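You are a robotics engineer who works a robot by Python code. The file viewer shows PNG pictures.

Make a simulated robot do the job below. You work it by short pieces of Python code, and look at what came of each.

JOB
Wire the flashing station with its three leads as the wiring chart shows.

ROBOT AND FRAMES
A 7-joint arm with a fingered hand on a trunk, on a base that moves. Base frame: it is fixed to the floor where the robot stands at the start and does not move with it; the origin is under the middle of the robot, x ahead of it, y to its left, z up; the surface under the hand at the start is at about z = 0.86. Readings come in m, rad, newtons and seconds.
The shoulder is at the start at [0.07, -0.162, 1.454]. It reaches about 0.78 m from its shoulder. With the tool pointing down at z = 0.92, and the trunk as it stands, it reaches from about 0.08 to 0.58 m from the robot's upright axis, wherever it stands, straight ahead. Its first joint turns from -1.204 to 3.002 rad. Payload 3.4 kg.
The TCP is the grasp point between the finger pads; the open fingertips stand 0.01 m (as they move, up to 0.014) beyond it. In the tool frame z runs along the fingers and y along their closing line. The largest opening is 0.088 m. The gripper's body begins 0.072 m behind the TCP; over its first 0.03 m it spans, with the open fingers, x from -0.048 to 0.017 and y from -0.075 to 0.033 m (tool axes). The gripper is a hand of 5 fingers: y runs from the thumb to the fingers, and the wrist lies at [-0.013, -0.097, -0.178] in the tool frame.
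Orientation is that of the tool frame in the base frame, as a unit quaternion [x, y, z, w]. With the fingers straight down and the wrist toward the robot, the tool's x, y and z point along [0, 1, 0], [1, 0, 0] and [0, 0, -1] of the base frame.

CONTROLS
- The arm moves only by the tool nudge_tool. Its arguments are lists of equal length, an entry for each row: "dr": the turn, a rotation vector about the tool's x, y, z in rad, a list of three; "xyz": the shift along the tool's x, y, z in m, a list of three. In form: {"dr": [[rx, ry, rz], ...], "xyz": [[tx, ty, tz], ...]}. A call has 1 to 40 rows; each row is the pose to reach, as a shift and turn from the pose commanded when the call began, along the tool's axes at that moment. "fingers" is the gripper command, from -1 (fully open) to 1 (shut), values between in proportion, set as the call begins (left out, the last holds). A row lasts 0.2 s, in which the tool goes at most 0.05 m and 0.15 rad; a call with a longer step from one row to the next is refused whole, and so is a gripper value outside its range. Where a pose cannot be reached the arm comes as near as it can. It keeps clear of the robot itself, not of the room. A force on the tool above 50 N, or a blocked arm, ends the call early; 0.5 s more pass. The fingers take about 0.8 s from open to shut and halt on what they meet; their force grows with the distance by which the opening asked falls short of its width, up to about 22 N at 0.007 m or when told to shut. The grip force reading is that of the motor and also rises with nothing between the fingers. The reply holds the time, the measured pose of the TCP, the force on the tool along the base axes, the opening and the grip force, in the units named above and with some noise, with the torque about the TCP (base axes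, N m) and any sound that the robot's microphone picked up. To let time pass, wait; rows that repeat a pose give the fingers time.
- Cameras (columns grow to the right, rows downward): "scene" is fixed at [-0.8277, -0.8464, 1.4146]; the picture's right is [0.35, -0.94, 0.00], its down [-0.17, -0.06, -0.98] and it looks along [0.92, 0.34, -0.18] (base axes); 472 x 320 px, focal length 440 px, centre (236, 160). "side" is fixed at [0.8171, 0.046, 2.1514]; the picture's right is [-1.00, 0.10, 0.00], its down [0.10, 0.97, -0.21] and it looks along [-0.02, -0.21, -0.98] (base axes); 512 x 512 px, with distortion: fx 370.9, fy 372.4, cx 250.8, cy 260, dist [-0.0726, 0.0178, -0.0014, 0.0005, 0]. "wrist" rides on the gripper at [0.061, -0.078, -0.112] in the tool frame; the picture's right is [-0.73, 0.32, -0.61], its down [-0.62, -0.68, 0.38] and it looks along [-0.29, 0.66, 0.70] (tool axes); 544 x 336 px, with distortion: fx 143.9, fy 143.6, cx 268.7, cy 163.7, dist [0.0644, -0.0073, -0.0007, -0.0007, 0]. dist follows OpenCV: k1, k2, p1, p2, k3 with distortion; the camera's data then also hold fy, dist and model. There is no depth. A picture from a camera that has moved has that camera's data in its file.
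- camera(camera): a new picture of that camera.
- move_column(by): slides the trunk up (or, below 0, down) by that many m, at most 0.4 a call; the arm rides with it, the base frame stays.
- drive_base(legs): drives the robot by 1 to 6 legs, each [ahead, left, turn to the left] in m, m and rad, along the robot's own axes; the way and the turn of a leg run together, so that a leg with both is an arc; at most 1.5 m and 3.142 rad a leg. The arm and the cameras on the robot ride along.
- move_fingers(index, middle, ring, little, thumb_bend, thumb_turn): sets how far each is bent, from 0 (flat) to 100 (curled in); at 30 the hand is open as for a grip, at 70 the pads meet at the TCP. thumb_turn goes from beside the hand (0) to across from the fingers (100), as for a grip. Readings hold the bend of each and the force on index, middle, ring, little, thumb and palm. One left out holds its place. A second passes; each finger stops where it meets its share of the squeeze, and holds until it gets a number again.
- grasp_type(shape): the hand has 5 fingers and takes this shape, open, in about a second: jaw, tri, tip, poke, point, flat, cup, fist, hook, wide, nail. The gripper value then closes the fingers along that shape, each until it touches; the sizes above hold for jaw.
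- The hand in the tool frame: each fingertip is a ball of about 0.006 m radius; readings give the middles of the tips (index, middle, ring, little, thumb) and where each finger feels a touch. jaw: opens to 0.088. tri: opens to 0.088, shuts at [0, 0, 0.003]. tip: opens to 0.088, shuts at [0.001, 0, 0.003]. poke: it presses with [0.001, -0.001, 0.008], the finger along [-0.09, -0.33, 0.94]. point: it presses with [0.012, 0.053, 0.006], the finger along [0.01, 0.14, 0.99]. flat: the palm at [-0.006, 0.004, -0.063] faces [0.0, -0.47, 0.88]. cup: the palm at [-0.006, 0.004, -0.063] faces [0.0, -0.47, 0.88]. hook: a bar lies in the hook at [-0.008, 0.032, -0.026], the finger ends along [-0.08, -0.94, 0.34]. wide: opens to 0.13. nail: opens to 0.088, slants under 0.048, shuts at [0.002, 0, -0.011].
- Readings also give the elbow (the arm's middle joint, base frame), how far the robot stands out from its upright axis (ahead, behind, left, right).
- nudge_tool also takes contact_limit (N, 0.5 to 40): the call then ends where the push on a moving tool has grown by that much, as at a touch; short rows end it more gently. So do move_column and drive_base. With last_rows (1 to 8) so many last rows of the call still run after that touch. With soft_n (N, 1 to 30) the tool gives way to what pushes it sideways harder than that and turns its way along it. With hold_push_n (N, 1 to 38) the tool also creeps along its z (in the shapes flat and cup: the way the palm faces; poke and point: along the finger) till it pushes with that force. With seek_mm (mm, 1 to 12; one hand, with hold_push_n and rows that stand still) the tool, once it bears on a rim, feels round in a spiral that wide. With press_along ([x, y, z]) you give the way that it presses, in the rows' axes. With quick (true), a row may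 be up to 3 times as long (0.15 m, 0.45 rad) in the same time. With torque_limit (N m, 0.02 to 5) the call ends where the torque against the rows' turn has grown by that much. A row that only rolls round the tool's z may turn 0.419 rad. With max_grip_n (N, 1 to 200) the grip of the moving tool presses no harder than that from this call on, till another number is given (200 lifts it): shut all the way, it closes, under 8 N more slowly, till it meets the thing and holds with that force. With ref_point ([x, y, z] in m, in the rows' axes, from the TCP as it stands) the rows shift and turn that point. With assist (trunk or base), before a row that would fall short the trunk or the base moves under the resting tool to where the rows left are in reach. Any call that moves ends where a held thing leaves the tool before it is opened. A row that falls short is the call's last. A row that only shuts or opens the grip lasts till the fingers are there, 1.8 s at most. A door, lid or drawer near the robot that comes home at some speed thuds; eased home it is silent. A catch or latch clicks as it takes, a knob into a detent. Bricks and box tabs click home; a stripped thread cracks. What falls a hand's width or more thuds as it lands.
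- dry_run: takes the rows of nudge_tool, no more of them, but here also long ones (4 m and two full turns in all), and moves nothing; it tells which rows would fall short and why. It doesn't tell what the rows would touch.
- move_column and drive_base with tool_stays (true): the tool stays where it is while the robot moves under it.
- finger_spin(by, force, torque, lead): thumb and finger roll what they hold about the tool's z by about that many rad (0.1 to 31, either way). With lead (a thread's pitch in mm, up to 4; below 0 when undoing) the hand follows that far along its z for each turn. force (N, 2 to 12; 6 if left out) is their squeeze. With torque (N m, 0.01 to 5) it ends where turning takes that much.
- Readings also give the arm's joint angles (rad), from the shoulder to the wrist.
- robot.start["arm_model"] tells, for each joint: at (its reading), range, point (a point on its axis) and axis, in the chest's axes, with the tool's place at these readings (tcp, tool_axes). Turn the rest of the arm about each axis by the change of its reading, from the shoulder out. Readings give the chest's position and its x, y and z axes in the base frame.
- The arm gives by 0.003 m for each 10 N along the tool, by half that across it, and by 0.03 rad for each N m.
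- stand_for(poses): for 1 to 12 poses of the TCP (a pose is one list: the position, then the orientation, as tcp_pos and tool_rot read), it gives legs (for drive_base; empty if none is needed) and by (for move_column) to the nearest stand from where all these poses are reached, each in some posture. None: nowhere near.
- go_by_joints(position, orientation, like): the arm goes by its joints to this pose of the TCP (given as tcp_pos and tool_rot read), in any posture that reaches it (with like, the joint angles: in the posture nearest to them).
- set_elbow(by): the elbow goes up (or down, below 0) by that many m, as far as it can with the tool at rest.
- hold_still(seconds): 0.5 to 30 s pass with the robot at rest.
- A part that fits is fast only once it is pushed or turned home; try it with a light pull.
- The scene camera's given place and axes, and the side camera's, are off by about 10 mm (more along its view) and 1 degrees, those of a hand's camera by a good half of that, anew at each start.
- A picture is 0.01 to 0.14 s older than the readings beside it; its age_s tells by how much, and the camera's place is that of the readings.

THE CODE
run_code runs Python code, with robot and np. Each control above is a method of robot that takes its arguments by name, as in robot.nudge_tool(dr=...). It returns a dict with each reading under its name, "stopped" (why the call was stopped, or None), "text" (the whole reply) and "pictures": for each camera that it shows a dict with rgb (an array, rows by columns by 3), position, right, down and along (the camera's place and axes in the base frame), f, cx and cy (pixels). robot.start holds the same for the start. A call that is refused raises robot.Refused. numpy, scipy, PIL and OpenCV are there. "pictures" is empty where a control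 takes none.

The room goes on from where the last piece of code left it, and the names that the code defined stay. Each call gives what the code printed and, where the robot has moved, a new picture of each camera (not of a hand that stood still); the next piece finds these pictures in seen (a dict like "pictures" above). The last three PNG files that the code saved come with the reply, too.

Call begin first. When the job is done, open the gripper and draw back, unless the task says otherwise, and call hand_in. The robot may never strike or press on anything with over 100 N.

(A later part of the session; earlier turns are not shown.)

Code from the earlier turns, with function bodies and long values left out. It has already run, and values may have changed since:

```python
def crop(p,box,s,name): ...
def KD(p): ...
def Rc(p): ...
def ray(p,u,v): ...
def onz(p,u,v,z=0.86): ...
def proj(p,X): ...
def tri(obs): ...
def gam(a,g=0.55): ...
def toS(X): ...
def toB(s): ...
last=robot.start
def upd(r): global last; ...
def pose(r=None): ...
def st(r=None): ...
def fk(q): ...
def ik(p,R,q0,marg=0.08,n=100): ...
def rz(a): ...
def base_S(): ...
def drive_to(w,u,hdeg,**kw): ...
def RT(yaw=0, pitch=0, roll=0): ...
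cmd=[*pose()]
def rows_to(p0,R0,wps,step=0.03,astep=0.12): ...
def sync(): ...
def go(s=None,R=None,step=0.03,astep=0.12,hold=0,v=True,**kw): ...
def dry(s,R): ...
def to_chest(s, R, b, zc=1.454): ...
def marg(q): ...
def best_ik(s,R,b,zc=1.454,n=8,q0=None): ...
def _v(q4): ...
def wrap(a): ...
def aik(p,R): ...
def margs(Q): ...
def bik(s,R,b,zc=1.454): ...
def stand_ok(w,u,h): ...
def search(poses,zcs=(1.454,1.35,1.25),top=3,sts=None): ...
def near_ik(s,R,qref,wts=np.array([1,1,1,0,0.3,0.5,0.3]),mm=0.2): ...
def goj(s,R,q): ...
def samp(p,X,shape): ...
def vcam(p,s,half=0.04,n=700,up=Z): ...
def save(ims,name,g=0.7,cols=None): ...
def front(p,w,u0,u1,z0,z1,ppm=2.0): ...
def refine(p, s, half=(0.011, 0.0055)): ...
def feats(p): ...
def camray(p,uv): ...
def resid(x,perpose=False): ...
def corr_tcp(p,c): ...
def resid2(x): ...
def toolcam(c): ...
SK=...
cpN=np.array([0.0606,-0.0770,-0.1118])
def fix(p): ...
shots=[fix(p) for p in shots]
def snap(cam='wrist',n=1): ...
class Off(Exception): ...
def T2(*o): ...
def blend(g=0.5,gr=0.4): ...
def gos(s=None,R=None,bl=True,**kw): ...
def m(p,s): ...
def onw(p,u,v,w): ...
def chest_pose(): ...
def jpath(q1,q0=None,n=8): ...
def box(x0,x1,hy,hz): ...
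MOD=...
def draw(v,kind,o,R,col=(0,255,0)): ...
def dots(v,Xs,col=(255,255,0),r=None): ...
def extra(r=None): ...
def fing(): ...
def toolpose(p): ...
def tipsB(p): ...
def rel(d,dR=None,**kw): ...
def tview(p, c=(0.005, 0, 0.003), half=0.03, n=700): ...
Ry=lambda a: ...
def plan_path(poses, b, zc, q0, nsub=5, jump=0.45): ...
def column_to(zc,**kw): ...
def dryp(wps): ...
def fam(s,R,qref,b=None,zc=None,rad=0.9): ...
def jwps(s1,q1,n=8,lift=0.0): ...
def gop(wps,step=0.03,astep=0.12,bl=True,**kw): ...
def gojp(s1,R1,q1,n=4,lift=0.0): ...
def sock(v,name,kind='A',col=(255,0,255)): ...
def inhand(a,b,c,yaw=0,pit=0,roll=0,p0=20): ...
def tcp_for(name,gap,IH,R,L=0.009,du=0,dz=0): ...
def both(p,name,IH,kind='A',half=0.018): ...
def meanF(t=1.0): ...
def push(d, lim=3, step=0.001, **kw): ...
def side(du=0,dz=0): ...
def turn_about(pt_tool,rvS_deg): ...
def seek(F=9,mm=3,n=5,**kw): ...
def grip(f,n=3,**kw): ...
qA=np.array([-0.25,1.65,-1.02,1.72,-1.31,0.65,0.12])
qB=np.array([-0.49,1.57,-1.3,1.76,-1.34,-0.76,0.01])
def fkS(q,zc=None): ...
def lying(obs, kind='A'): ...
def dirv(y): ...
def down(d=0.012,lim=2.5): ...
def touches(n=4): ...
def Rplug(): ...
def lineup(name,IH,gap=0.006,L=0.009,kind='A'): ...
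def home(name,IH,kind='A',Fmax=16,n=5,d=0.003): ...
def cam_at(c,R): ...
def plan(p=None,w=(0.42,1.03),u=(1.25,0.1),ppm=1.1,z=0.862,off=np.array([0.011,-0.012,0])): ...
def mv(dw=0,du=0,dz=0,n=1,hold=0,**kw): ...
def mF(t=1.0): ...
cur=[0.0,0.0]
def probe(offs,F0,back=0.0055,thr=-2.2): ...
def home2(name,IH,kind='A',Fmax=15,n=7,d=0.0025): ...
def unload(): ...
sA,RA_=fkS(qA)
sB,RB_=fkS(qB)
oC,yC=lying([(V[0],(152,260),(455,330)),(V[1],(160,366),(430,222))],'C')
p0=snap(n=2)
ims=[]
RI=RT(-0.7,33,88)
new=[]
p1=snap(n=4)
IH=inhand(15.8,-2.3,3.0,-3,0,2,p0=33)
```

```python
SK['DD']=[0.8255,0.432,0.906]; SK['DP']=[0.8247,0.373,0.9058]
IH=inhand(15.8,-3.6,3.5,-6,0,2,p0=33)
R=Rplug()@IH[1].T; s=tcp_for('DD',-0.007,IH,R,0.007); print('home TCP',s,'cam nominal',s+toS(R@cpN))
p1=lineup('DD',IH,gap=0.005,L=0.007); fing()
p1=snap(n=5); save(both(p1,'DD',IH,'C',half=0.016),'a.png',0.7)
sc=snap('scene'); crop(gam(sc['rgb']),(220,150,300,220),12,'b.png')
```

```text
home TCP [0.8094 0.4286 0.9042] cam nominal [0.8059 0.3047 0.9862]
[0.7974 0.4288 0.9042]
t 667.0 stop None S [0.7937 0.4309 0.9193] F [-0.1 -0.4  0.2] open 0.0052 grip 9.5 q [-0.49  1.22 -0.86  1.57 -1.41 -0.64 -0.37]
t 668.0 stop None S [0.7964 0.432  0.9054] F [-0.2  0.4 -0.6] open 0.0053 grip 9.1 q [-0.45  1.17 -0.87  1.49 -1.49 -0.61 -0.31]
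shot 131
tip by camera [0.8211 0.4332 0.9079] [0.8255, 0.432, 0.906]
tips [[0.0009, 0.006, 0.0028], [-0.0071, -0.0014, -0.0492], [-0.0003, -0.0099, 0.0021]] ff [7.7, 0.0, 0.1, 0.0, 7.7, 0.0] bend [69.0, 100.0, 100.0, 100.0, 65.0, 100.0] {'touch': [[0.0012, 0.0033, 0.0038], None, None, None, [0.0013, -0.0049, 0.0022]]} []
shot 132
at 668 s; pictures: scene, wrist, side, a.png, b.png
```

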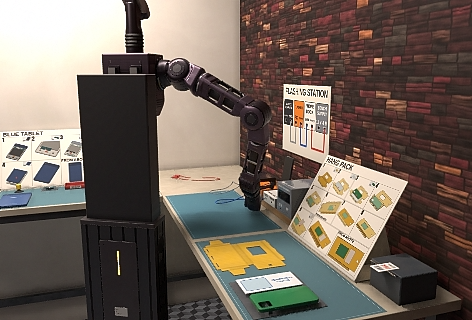

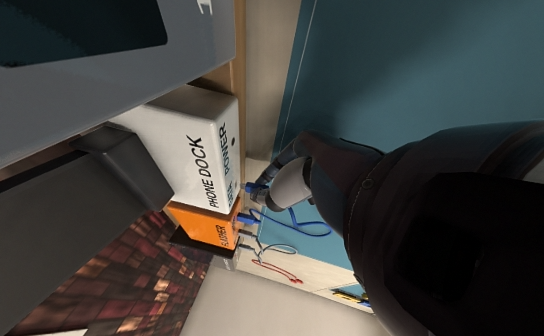

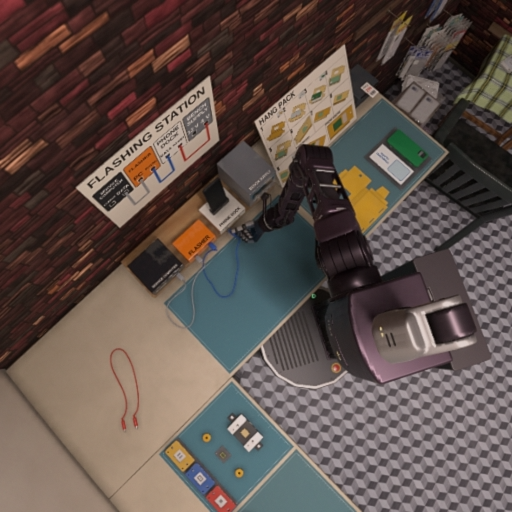

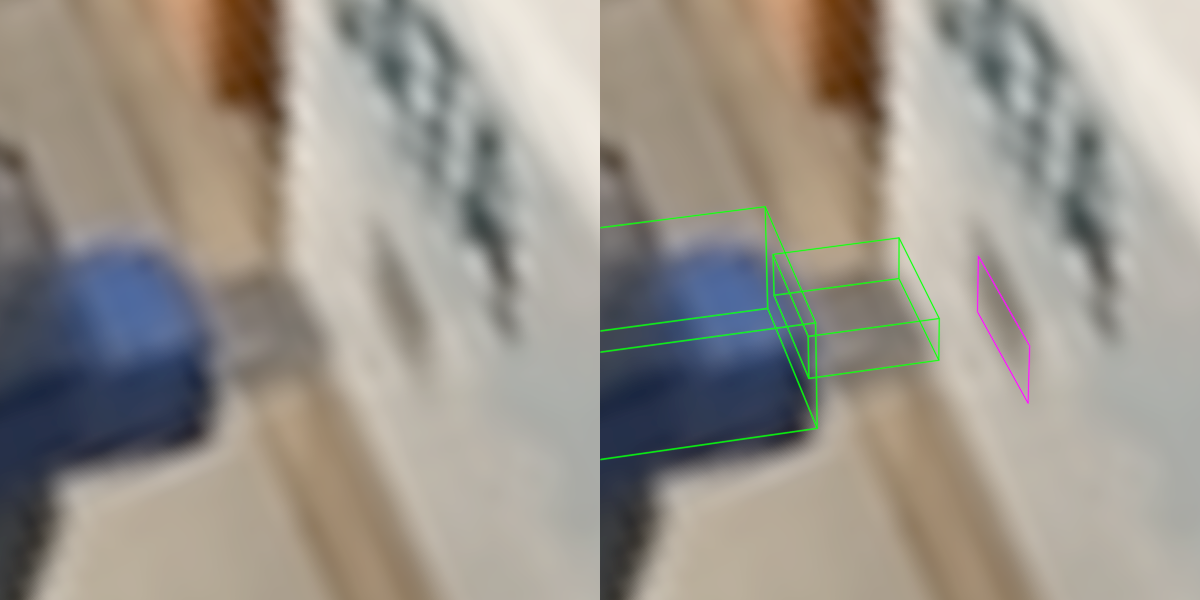

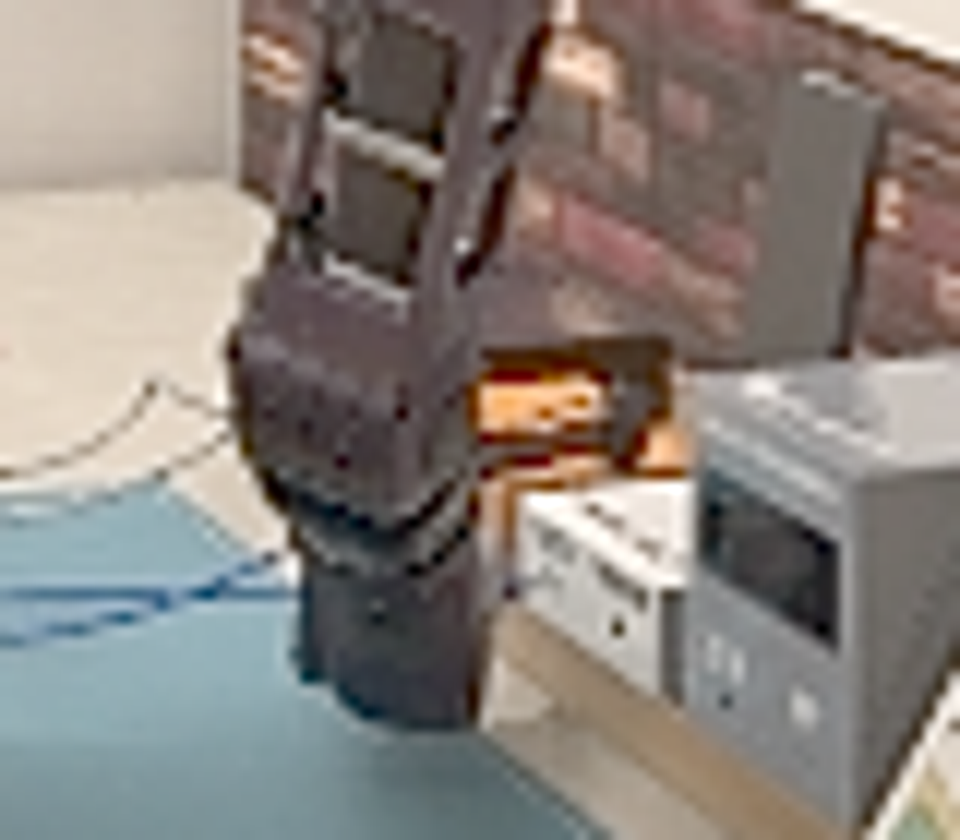

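```python
mv(0,-0.0005,0.0013); F0=mF(2); print('F0',F0); ims=[]
def zoom(name='DD',half=0.012,n=400):
    p=snap(n=4); return vcam(p,np.array(SK[name])-[0.002,0,0],half,n)['rgb']
for k in range(6):
    mv(0.0015,n=2); F=mF()-F0; print(k,toS(last['tcp_pos']),F.round(1)); ims.append(zoom())
    if F[0]<-1.8: break
save(ims,'a.png',0.8,cols=3); fing()
```

```text
F0 [-0.0344 -0.0884 -0.13  ]
0 [0.7976 0.4303 0.9055] [ 0.1  0.2 -0.2]
shot 133
1 [0.7993 0.4308 0.905 ] [-0.1  0.2 -0.3]
shot 134
2 [0.8008 0.4303 0.906 ] [ 0.1  0.  -0.1]
shot 135
3 [0.8013 0.4309 0.9062] [-1.2 -0.  -0.5]
shot 136
4 [0.8022 0.4308 0.9061] [-0.9 -0.4 -0.5]
shot 137
5 [0.8035 0.4293 0.9057] [-2.7 -0.1  0. ]
shot 138
tips [[0.0015, 0.0043, 0.0038], [-0.0071, -0.0014, -0.0492], [-0.0004, -0.0082, 0.001]] ff [18.8, 0.0, 0.0, 0.1, 18.9, 0.1] bend [70.0, 100.0, 100.0, 100.0, 65.0, 100.0] {'touch': [[0.0004, 0.0015, 0.0026], None, None, None, [-0.0001, -0.006, 0.0015]]} []
at 682 s; pictures: scene, wrist, side, a.png
```

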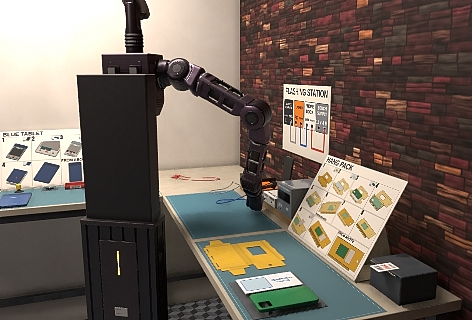

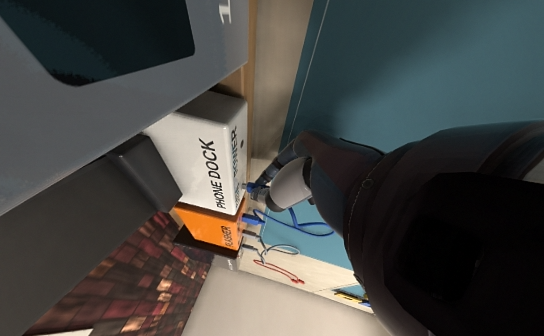

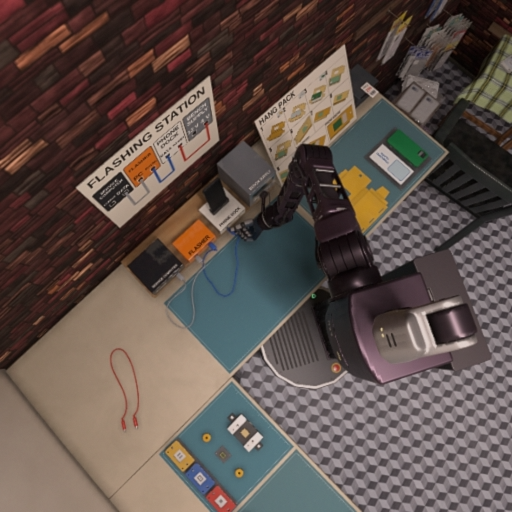

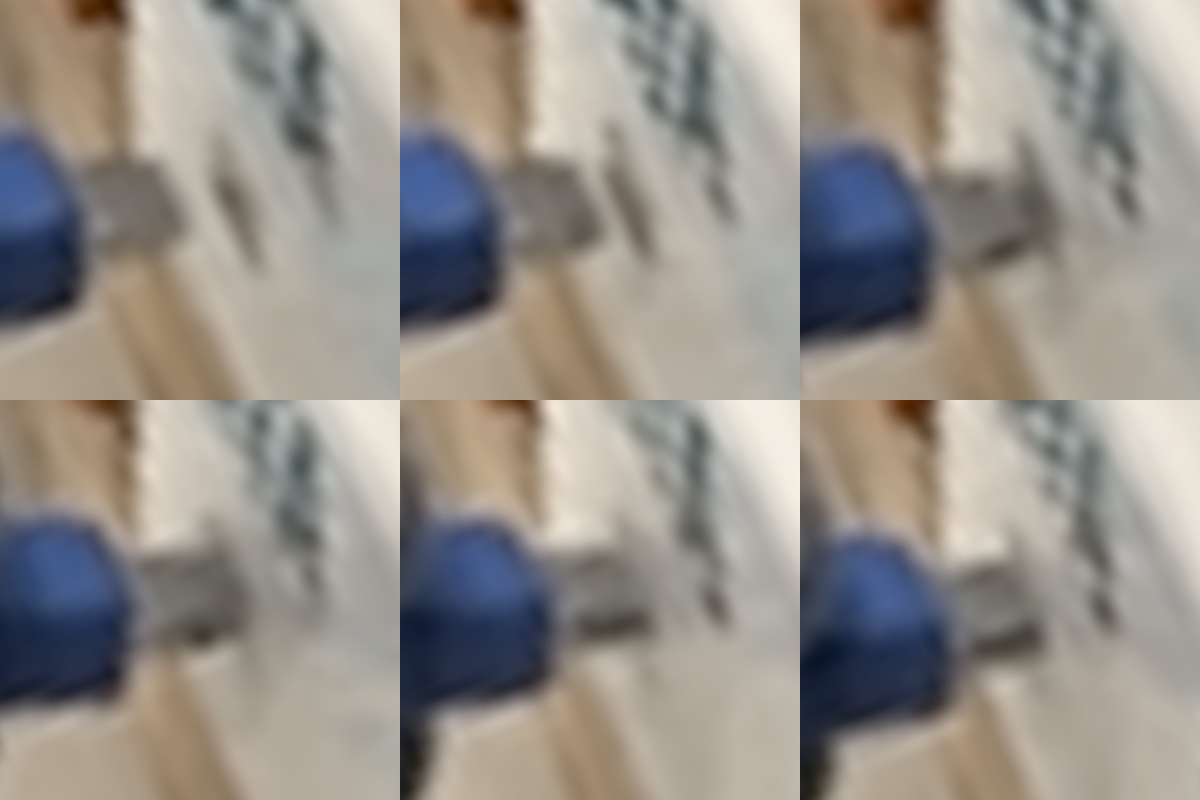

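```python
cur[:]=[0,0]; ims=[]; ims2=[]
def probe2(offs,F0,back=0.0055,thr=-1.2,name='DD'):
    ims=[]
    for du,dz in offs:
        mv(-back,n=2); mv(0,(du-cur[0])/1000,(dz-cur[1])/1000); cur[:]=[du,dz]
        a=zoom(name,n=300); mv(back,n=4); F=mF(1.5)-F0; print((du,dz),toS(last['tcp_pos']),F.round(1)); ims.append(np.vstack([a,zoom(name,n=300)]))
        if F[0]>thr: break
    save(ims,'a.png',0.8,cols=min(5,len(ims)))
probe2([(-1,0.3),(-1,-0.6),(0,-0.8),(1,-0.6),(1,0.5)],F0); fing()
```

```text
shot 139
(-1, 0.3) [0.8046 0.4294 0.9055] [-2.9 -0.4 -1.3]
shot 140
shot 141
(-1, -0.6) [0.8037 0.4288 0.9054] [-4.   0.3 -0.6]
shot 142
shot 143
(0, -0.8) [0.8047 0.429  0.9053] [-1.4  0.1  0.2]
shot 144
shot 145
(1, -0.6) [0.805  0.4307 0.9061] [-1.8 -0.1  0.1]
shot 146
shot 147
(1, 0.5) [0.803  0.4289 0.9066] [-1.9 -0.2 -0.2]
shot 148
tips [[0.0011, 0.0062, 0.0031], [-0.0071, -0.0014, -0.0492], [-0.0002, -0.0101, 0.0018]] ff [7.6, 0.1, 0.0, 0.0, 7.5, 0.0] bend [70.0, 100.0, 100.0, 100.0, 66.0, 100.0] {'touch': [[0.0009, 0.003, 0.0024], None, None, None, [0.0002, -0.0068, 0.0023]]} []
at 704 s; pictures: scene, wrist, side, a.png
```

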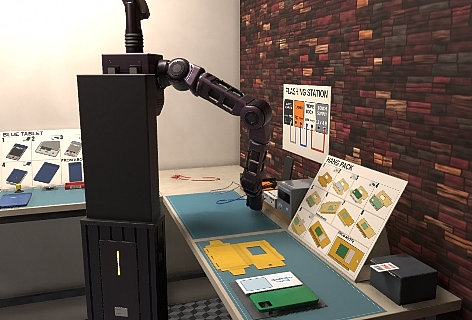

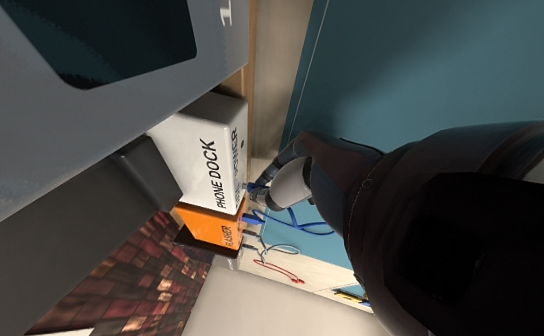

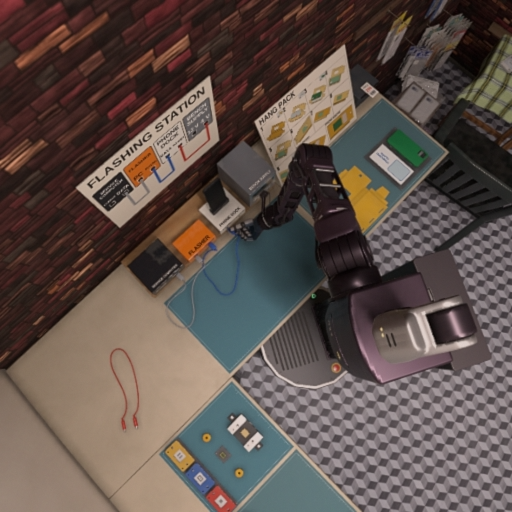

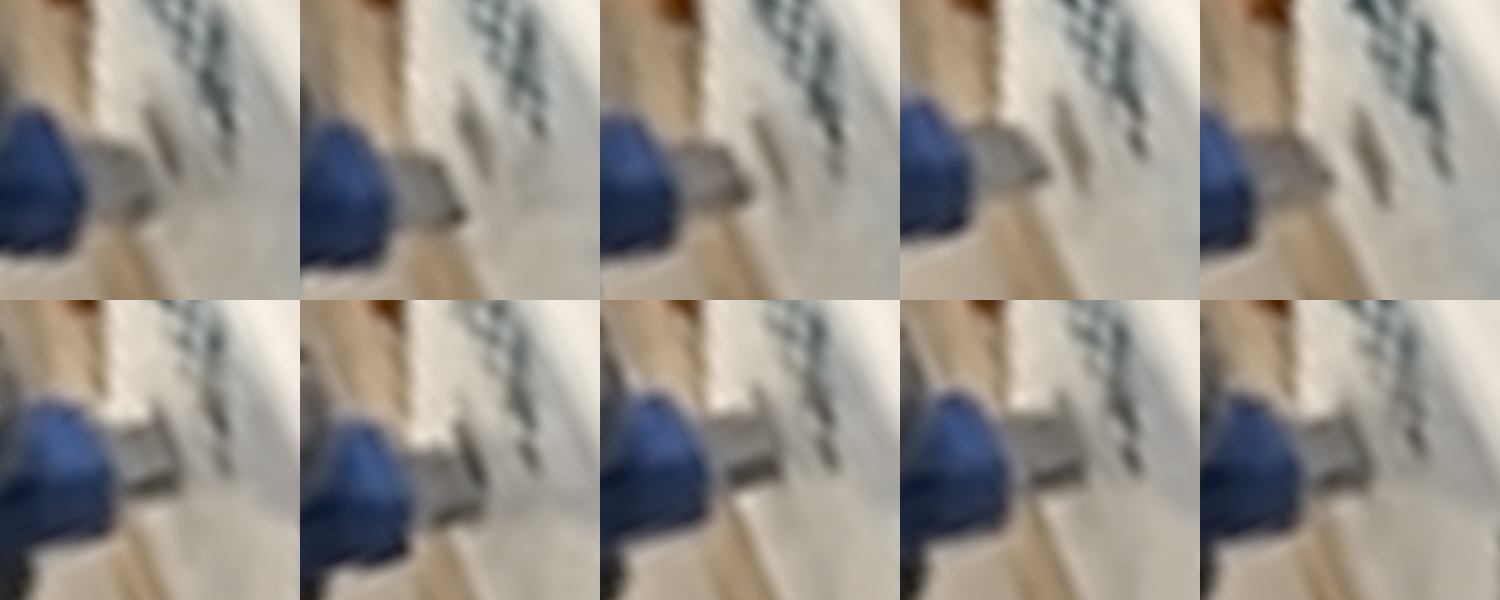

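```python
mv(-0.012,n=3); p=snap(n=5)
save([draw(tview(q,(0.008,0,0.008),0.02,500),'C',*IH) for q in (shots[132],shots[139],shots[143],p)]+[tview(q,(0.008,0,0.008),0.02,500) for q in (shots[132],p)],'a.png',0.6,cols=3); fing()
```

```text
shot 149
tips [[0.0011, 0.0062, 0.0031], [-0.0071, -0.0014, -0.0492], [0.0001, -0.0095, 0.0011]] ff [8.1, 0.0, 0.1, 0.1, 8.0, 0.1] bend [70.0, 100.0, 100.0, 100.0, 65.0, 100.0] {'touch': [[0.0018, 0.0018, 0.0035], None, None, None, [0.0002, -0.006, 0.0016]]} []
at 706 s; pictures: scene, wrist, side, a.png
```

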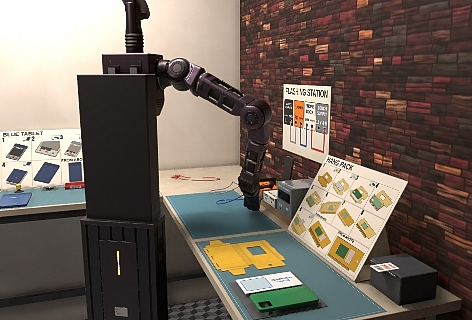

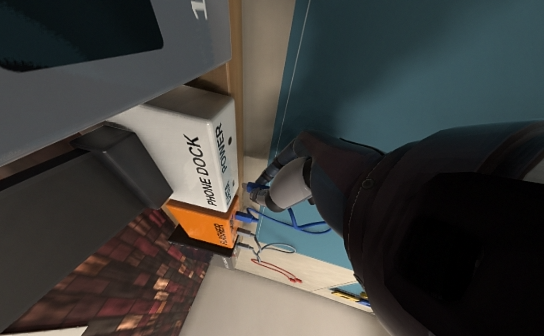

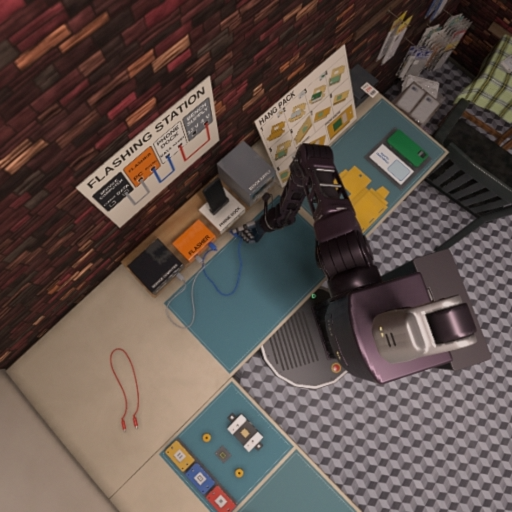

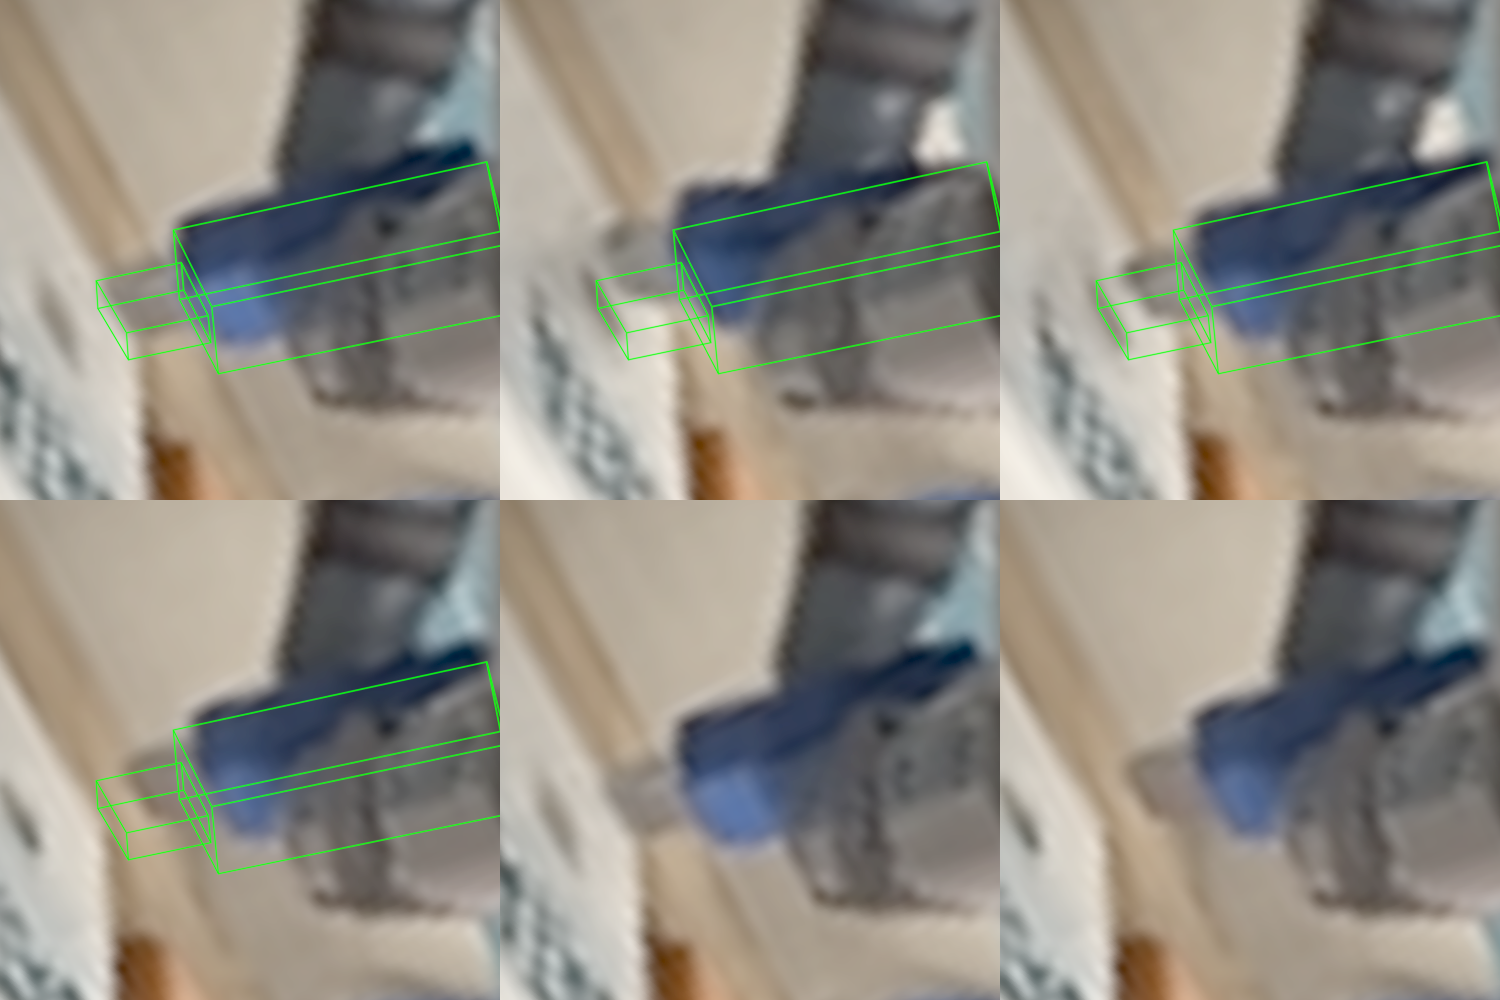

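```python
grip(0.925); upd(robot.hold_still(seconds=2)); fing(); p=snap(n=5)
upd(robot.hold_still(seconds=2)); fing(); p2=snap(n=5)
save([draw(tview(q,(0.008,0,0.008),0.02,500),'C',*IH) for q in (p,p2)]+[tview(p2,(0.008,0,0.008),0.02,500)],'a.png',0.6)
```

```text
t 706.7 stop None S [0.7922 0.4301 0.9065] F [ 0.5 -0.4  0. ] open 0.0046 grip 3.2 q [-0.46  1.18 -0.86  1.51 -1.47 -0.62 -0.32]
tips [[0.0016, 0.0057, 0.0041], [-0.0067, -0.0026, -0.0479], [-0.0003, -0.0102, 0.0018]] ff [3.8, 0.0, 0.1, 0.1, 3.6, 0.0] bend [68.0, 100.0, 100.0, 100.0, 66.0, 100.0] {'touch': [[0.0009, 0.0017, 0.0032], None, None, None, [0.0006, -0.0066, 0.0021]]} []
tips [[0.0016, 0.0057, 0.0041], [-0.0071, -0.0025, -0.0449], [-0.0005, -0.0103, 0.0018]] ff [2.4, 0.0, 0.0, 0.1, 2.4, 0.1] bend [68.0, 98.0, 99.0, 100.0, 65.0, 100.0] {'touch': [[0.0007, 0.0023, 0.0031], None, None, None, [0.0008, -0.005, 0.0012]]} []
shot 150
tips [[0.0016, 0.0057, 0.0041], [-0.0071, -0.0025, -0.0449], [-0.0005, -0.0103, 0.0018]] ff [2.6, 0.0, 0.1, 0.1, 2.3, 0.0] bend [68.0, 98.0, 99.0, 100.0, 65.0, 100.0] {'touch': [[0.0012, 0.002, 0.0033], None, None, None, [0.001, -0.0057, 0.0019]]} []
shot 151
at 711 s; pictures: scene, wrist, side, a.png
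```

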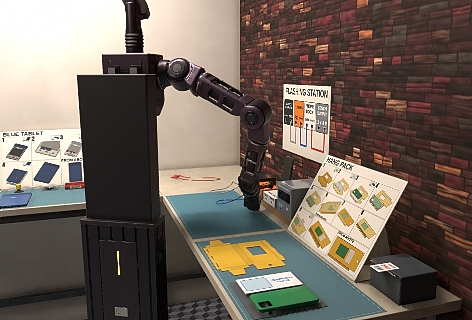

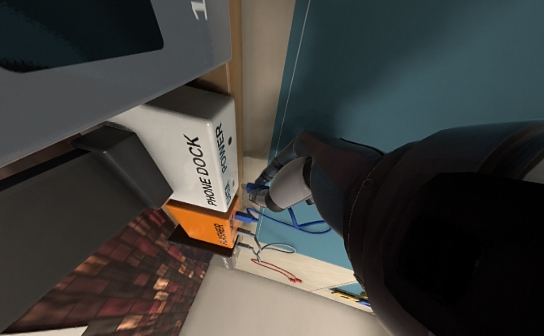

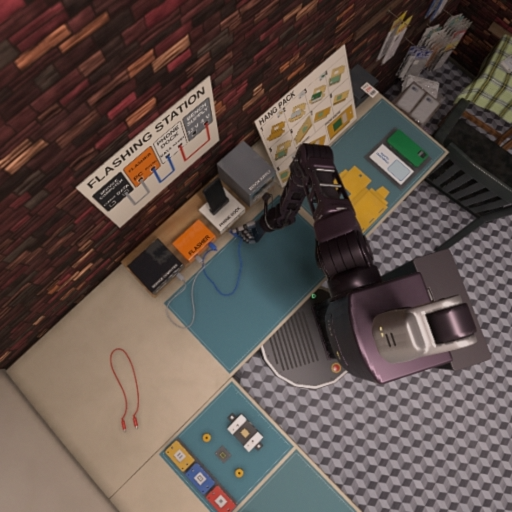

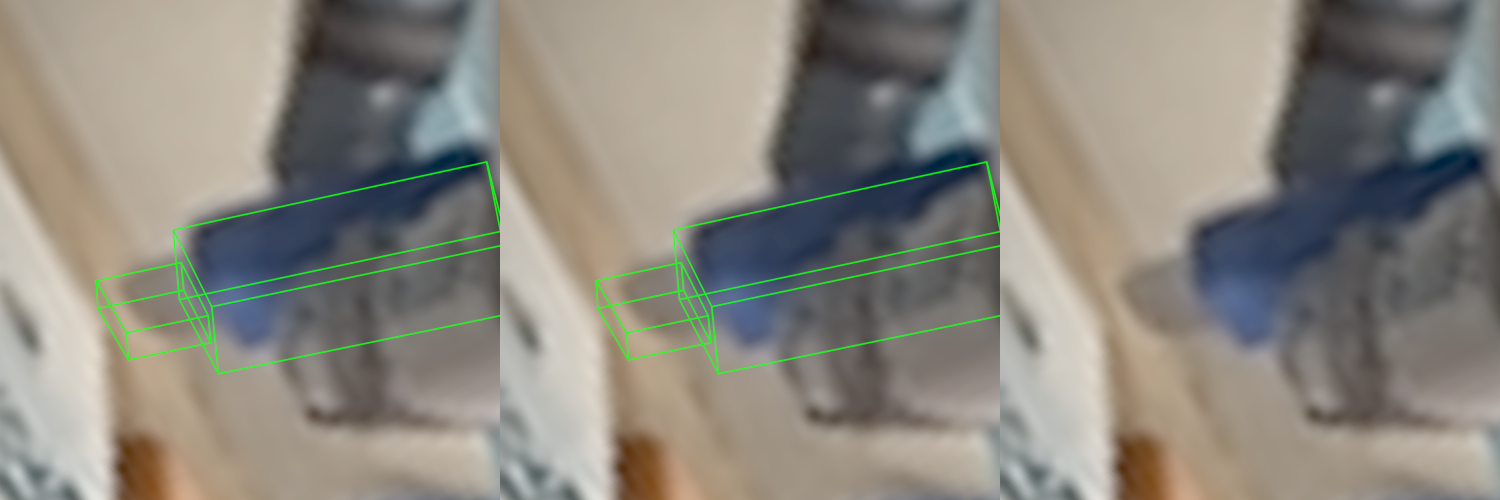

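```python
grip(1,max_grip_n=7); upd(robot.hold_still(seconds=2)); fing(); p=snap(n=5)
grip(1,max_grip_n=12); upd(robot.hold_still(seconds=2)); fing(); p2=snap(n=5)
upd(robot.hold_still(seconds=3)); fing(); p3=snap(n=5)
save([draw(tview(q,(0.008,0,0.008),0.02,500),'C',*IH) for q in (p,p2,p3)],'a.png',0.6)
```

```text
t 711.5 stop None S [0.7922 0.4301 0.9065] F [ 0.4 -0.  -0.3] open 0.0051 grip 3.0 q [-0.46  1.17 -0.86  1.51 -1.47 -0.62 -0.32]
tips [[0.0016, 0.0057, 0.0041], [-0.0071, -0.0025, -0.0449], [-0.0005, -0.0103, 0.0018]] ff [2.5, 0.1, 0.0, 0.0, 2.4, 0.0] bend [68.0, 98.0, 99.0, 100.0, 65.0, 100.0] {'touch': [[0.0006, 0.0018, 0.0031], None, None, None, [0.0013, -0.006, 0.0025]]} []
tips [[0.0016, 0.0057, 0.0041], [-0.0071, -0.0025, -0.0449], [-0.0005, -0.0103, 0.0018]] ff [2.5, 0.1, 0.1, 0.0, 2.4, 0.0] bend [68.0, 98.0, 99.0, 100.0, 65.0, 100.0] {'touch': [[0.0011, 0.0022, 0.0031], None, None, None, [0.0009, -0.0057, 0.0022]]} []
shot 152
t 714.3 stop None S [0.7922 0.4301 0.9065] F [ 0.4 -0.2 -0.3] open 0.0045 grip 5.3 q [-0.46  1.17 -0.86  1.51 -1.47 -0.62 -0.32]
tips [[0.0016, 0.0057, 0.0041], [-0.0063, -0.0019, -0.0481], [0.0, -0.0098, 0.0018]] ff [5.0, 0.0, 0.0, 0.0, 4.9, 0.0] bend [68.0, 100.0, 100.0, 100.0, 66.0, 100.0] {'touch': [[0.0006, 0.0031, 0.0028], None, None, None, [0.0013, -0.0056, 0.0022]]} []
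tips [[0.0012, 0.0062, 0.0023], [-0.0063, -0.0019, -0.0481], [0.0, -0.0098, 0.0018]] ff [5.1, 0.1, 0.0, 0.0, 5.0, 0.0] bend [69.0, 100.0, 100.0, 100.0, 66.0, 100.0] {'touch': [[0.0008, 0.0017, 0.0024], None, None, None, [0.0001, -0.0056, 0.0018]]} []
shot 153
tips [[0.0012, 0.0062, 0.0023], [-0.0063, -0.0019, -0.0481], [0.0, -0.0098, 0.0018]] ff [5.0, 0.0, 0.0, 0.1, 5.1, 0.0] bend [69.0, 100.0, 100.0, 100.0, 66.0, 100.0] {'touch': [[0.001, 0.0019, 0.0028], None, None, None, [0.001, -0.0064, 0.0014]]} []
shot 154
at 719 s; pictures: scene, wrist, side, a.png
```

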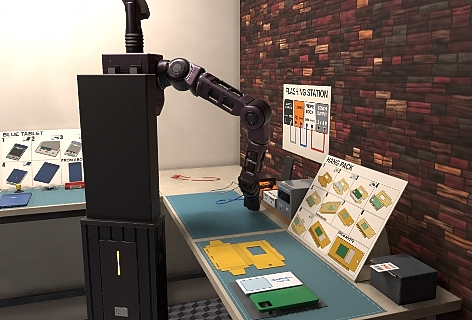

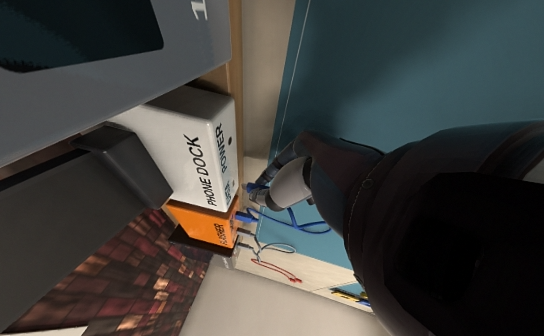

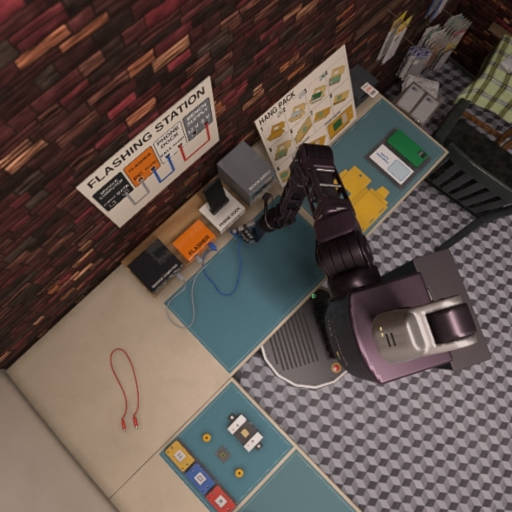

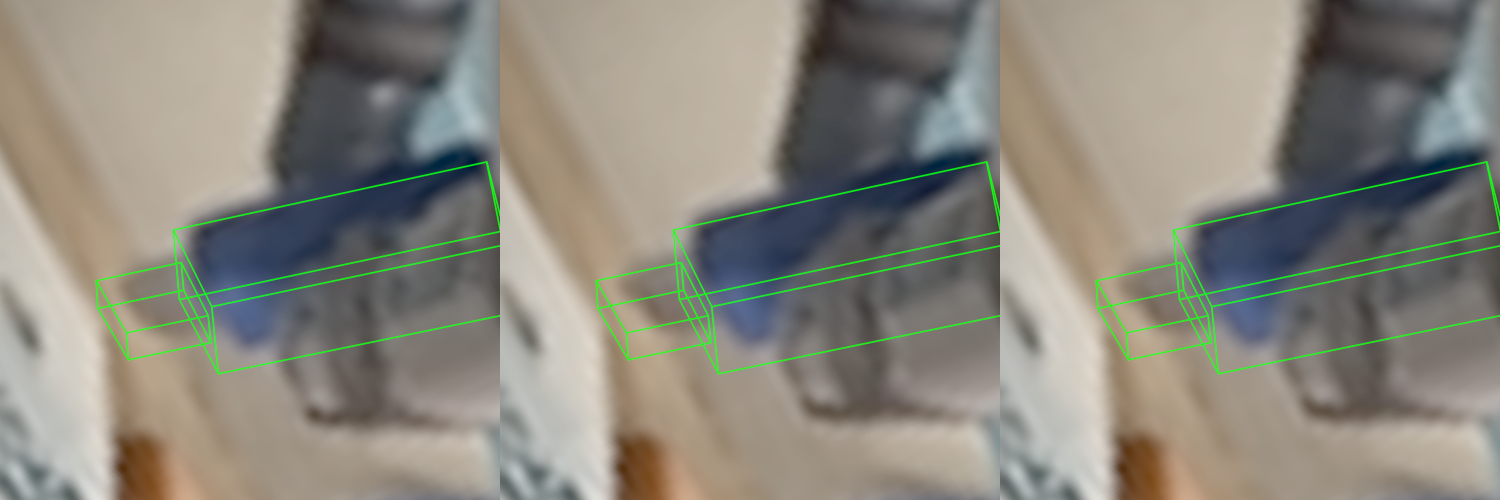

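```python
st()
```

```text
t 719.3 stop None S [0.7922 0.4301 0.9065] F [ 0.2 -0.3 -0.1] open 0.0047 grip 5.3 q [-0.46  1.17 -0.86  1.51 -1.47 -0.62 -0.32]
at 719 s; pictures: none, as the robot has not moved
```

```python
p=snap(n=4)
v=vcam(p,np.array(SK['DD'])-[0.004,0,0],0.022,700)
save([v['rgb']],'a.png')
from PIL import Image
Image.fromarray(p['rgb'].astype(np.uint8)).resize((1088,672)).save('b.png')
print(cur)
```

```text
shot 155
[1, 0.5]
at 719 s; pictures: a.png, b.png
```

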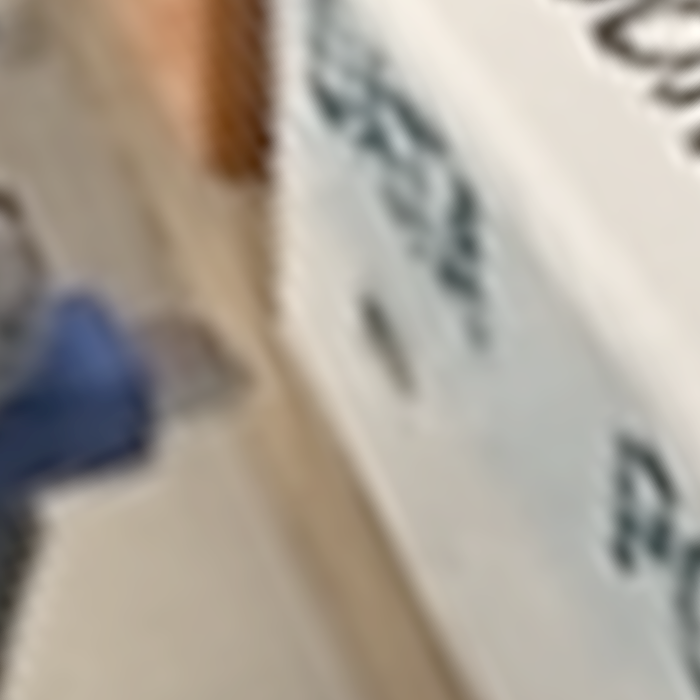

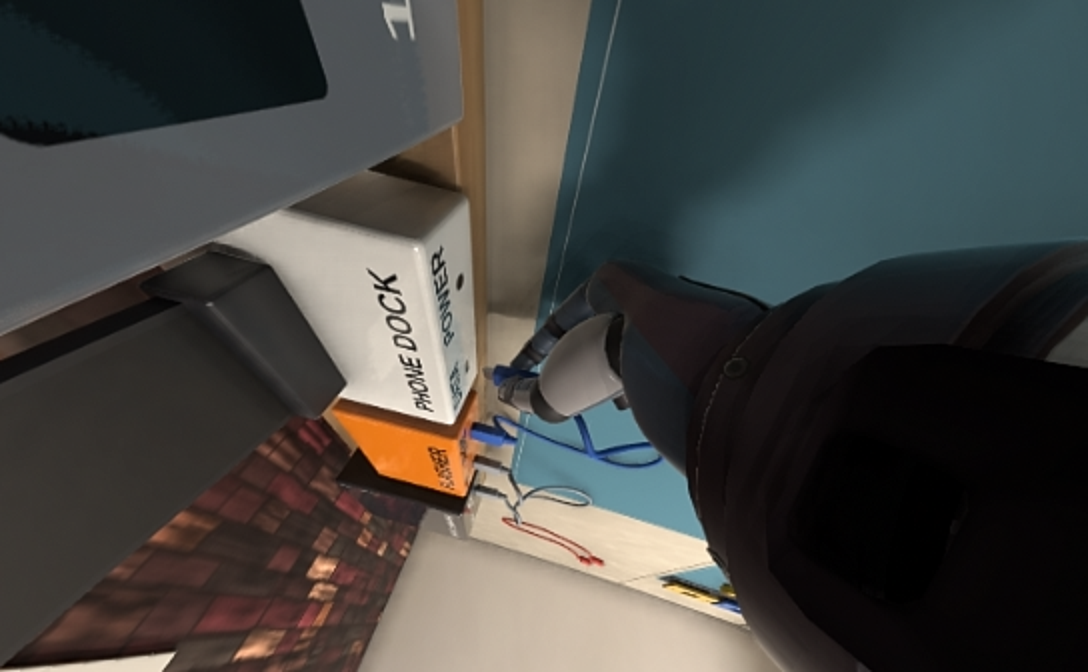

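```python
p=snap(n=12)
o,R=toolpose(p)
ims=[]
for IHx in [inhand(15.8,-3.6,3.5,-6,0,2,p0=33),inhand(14.4,-3.6,3.5,-6,0,2,p0=33),inhand(14.4,-3.6,4.7,-6,-5,2,p0=33)]:
    c=toS(o+R@(IH[0]))
    v=vcam(p,c,0.016,500); v2=draw(vcam(p,c,0.016,500),'C',o+R@IHx[0],R@IHx[1]); ims.append(v2['rgb'])
ims.append(v['rgb'])
save(ims,'a.png',0.7,cols=2)
fing()
```

```text
shot 156
tips [[0.0012, 0.0062, 0.0023], [-0.0063, -0.0019, -0.0481], [0.0, -0.0098, 0.0018]] ff [5.0, 0.0, 0.0, 0.1, 5.1, 0.0] bend [69.0, 100.0, 100.0, 100.0, 66.0, 100.0] {'touch': [[0.001, 0.0019, 0.0028], None, None, None, [0.001, -0.0064, 0.0014]]} []
at 719 s; pictures: a.png
```

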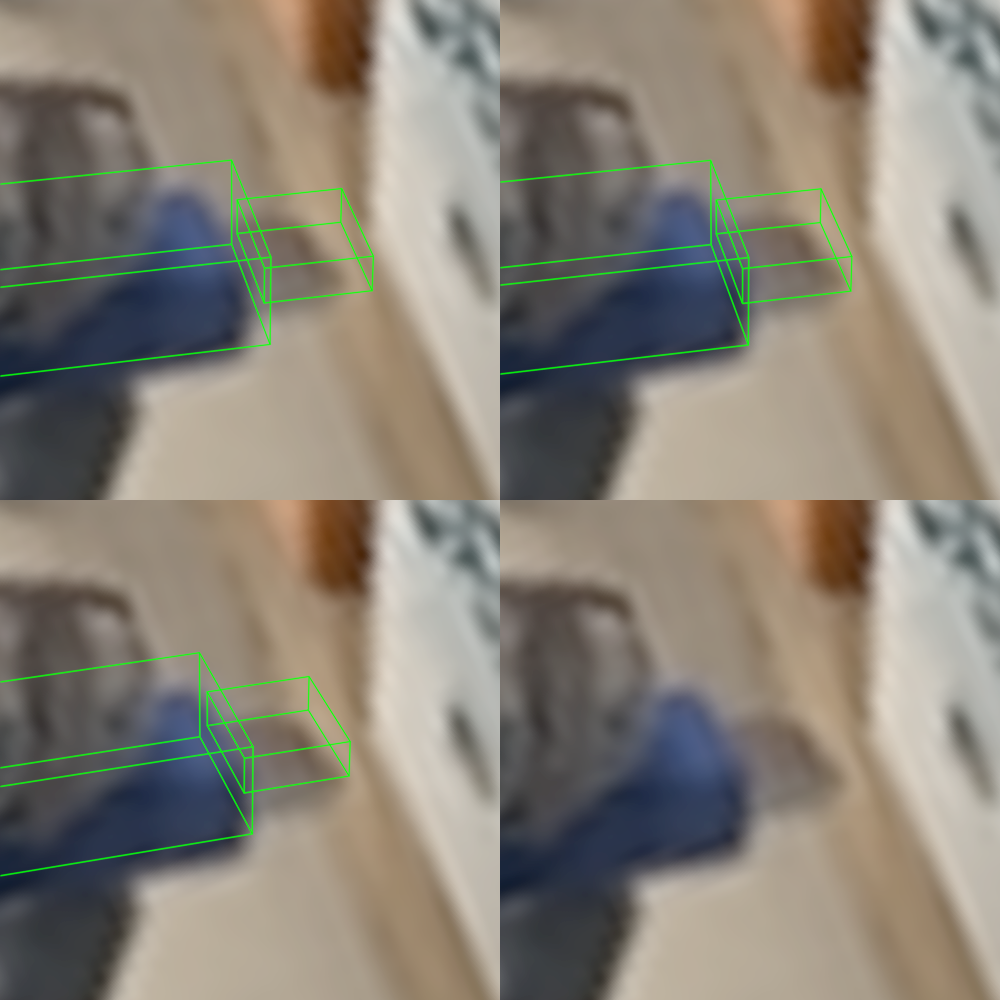

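```python
F0=mF(2.0); print(F0)
P0=snap(n=8); o,R=toolpose(P0); cfix=(R.T@(o+R@(IH[0]+IH[1]@[0.005,0,0])-o))
def hview(n=6,half=0.012,N=480):
    # view fixed to the hand: uses the pose of P0 for every picture
    ps=[robot.camera(camera='wrist')['pictures']['wrist']['rgb'] for i in range(n)]
    q=dict(P0); q['rgb']=np.mean(ps,0).round().astype(np.uint8)
    o,R=toolpose(P0); return vcam(q,toS(o+R@cfix),half,N)['rgb']
ims=[hview()]
for k in range(3):
    mv(0.003,n=3); print(toS(last['tcp_pos']),(mF(1.0)-F0).round(2)); ims.append(hview())
save(ims,'a.png',0.8,cols=2)
```

```text
[ 0.1135  0.2307 -0.26  ]
shot 157
[0.7973 0.4304 0.9072] [-0.11 -0.26  0.29]
[0.8006 0.4308 0.9062] [ 0.09 -0.27  0.15]
[0.802  0.4298 0.9065] [ 0.15 -0.12  0.23]
at 727 s; pictures: scene, wrist, side, a.png
```

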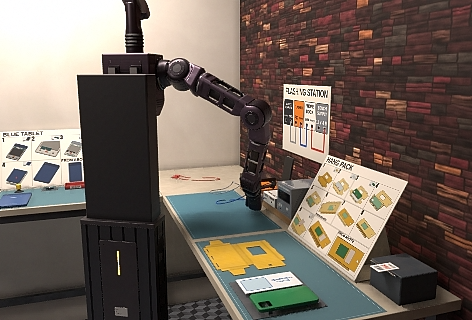

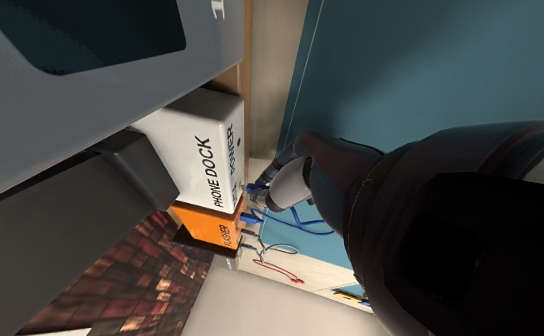

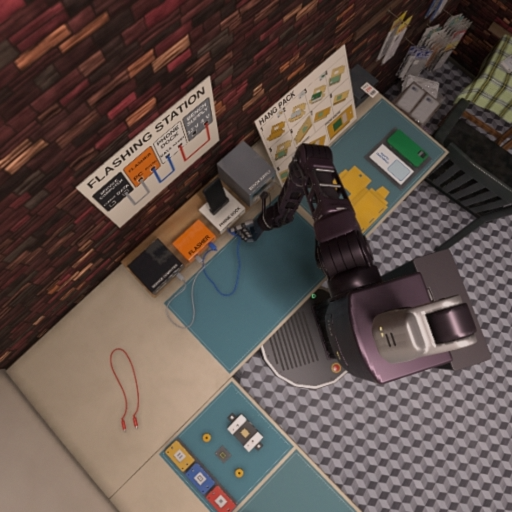

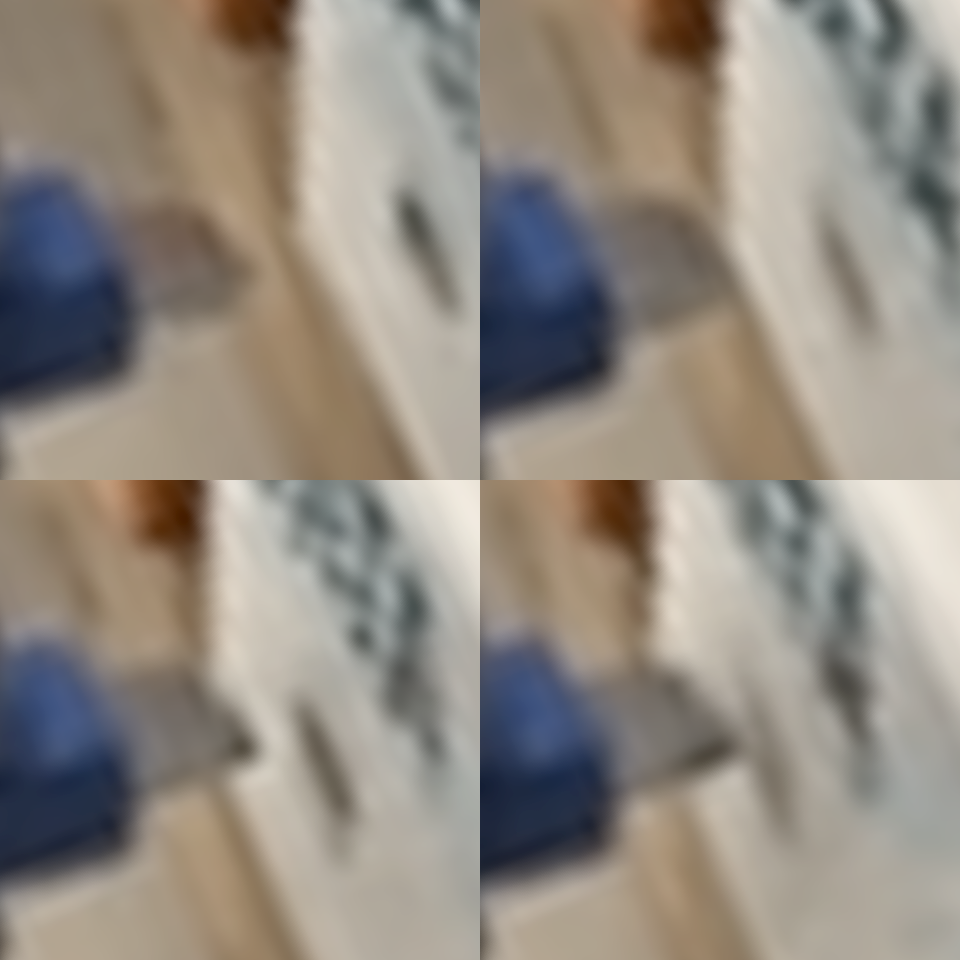

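```python
mv(-0.003,n=2)
T=[];C=[]
for k in range(14):
    upd(robot.hold_still(seconds=0.5)); t=last.get('touch')
    if t and t[0] is not None and t[4] is not None: T.append([t[0],t[4]]); C.append(np.array(last['fingertips'])[[0,4]])
T=np.array(T)*1000;C=np.array(C)*1000
print(T.mean(0).round(2),T.std(0).round(2),C.mean(0).round(2),C.std(0).round(2))
d=(T-C).mean(0); print(d,np.linalg.norm(d,axis=1))
print(MOD['C'][:3],len(MOD['C']))
print(np.array(MOD['C']).reshape(-1,3).min(0),np.array(MOD['C']).reshape(-1,3).max(0))
print(toS(cmd[1]@np.eye(3)[:,0]),toS(cmd[1][:,1]),toS(cmd[1][:,2]))
print(toS(P0['position']))
```

```text
[[ 0.97  1.99  3.21]
 [ 0.69 -5.86  2.09]] [[0.42 0.46 0.47]
 [0.44 0.51 0.39]] [[ 1.7  6.4  3.3]
 [ 0.6 -9.5  1.9]] [[0. 0. 0.]
 [0. 0. 0.]]
[[-0.7286 -4.4071 -0.0857]
 [ 0.0929  3.6357  0.1857]] [4.4678 3.6416]
[(array([-0.025 , -0.0032,  0.006 ]), array([-0.025 , -0.0032, -0.006 ])), (array([-0.025 ,  0.0032, -0.006 ]), array([-0.025 , -0.0032, -0.006 ])), (array([-0.025 ,  0.0032,  0.006 ]), array([-0.025 , -0.0032,  0.006 ]))] 25
[-0.035  -0.0032 -0.006 ] [0.007  0.0032 0.006 ]
[ 0.8273 -0.5574 -0.0705] [-0.1058 -0.0314 -0.9939] [ 0.5518  0.8297 -0.085 ]
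[0.7783 0.2965 0.9962]
at 735 s; pictures: scene, wrist, side
```

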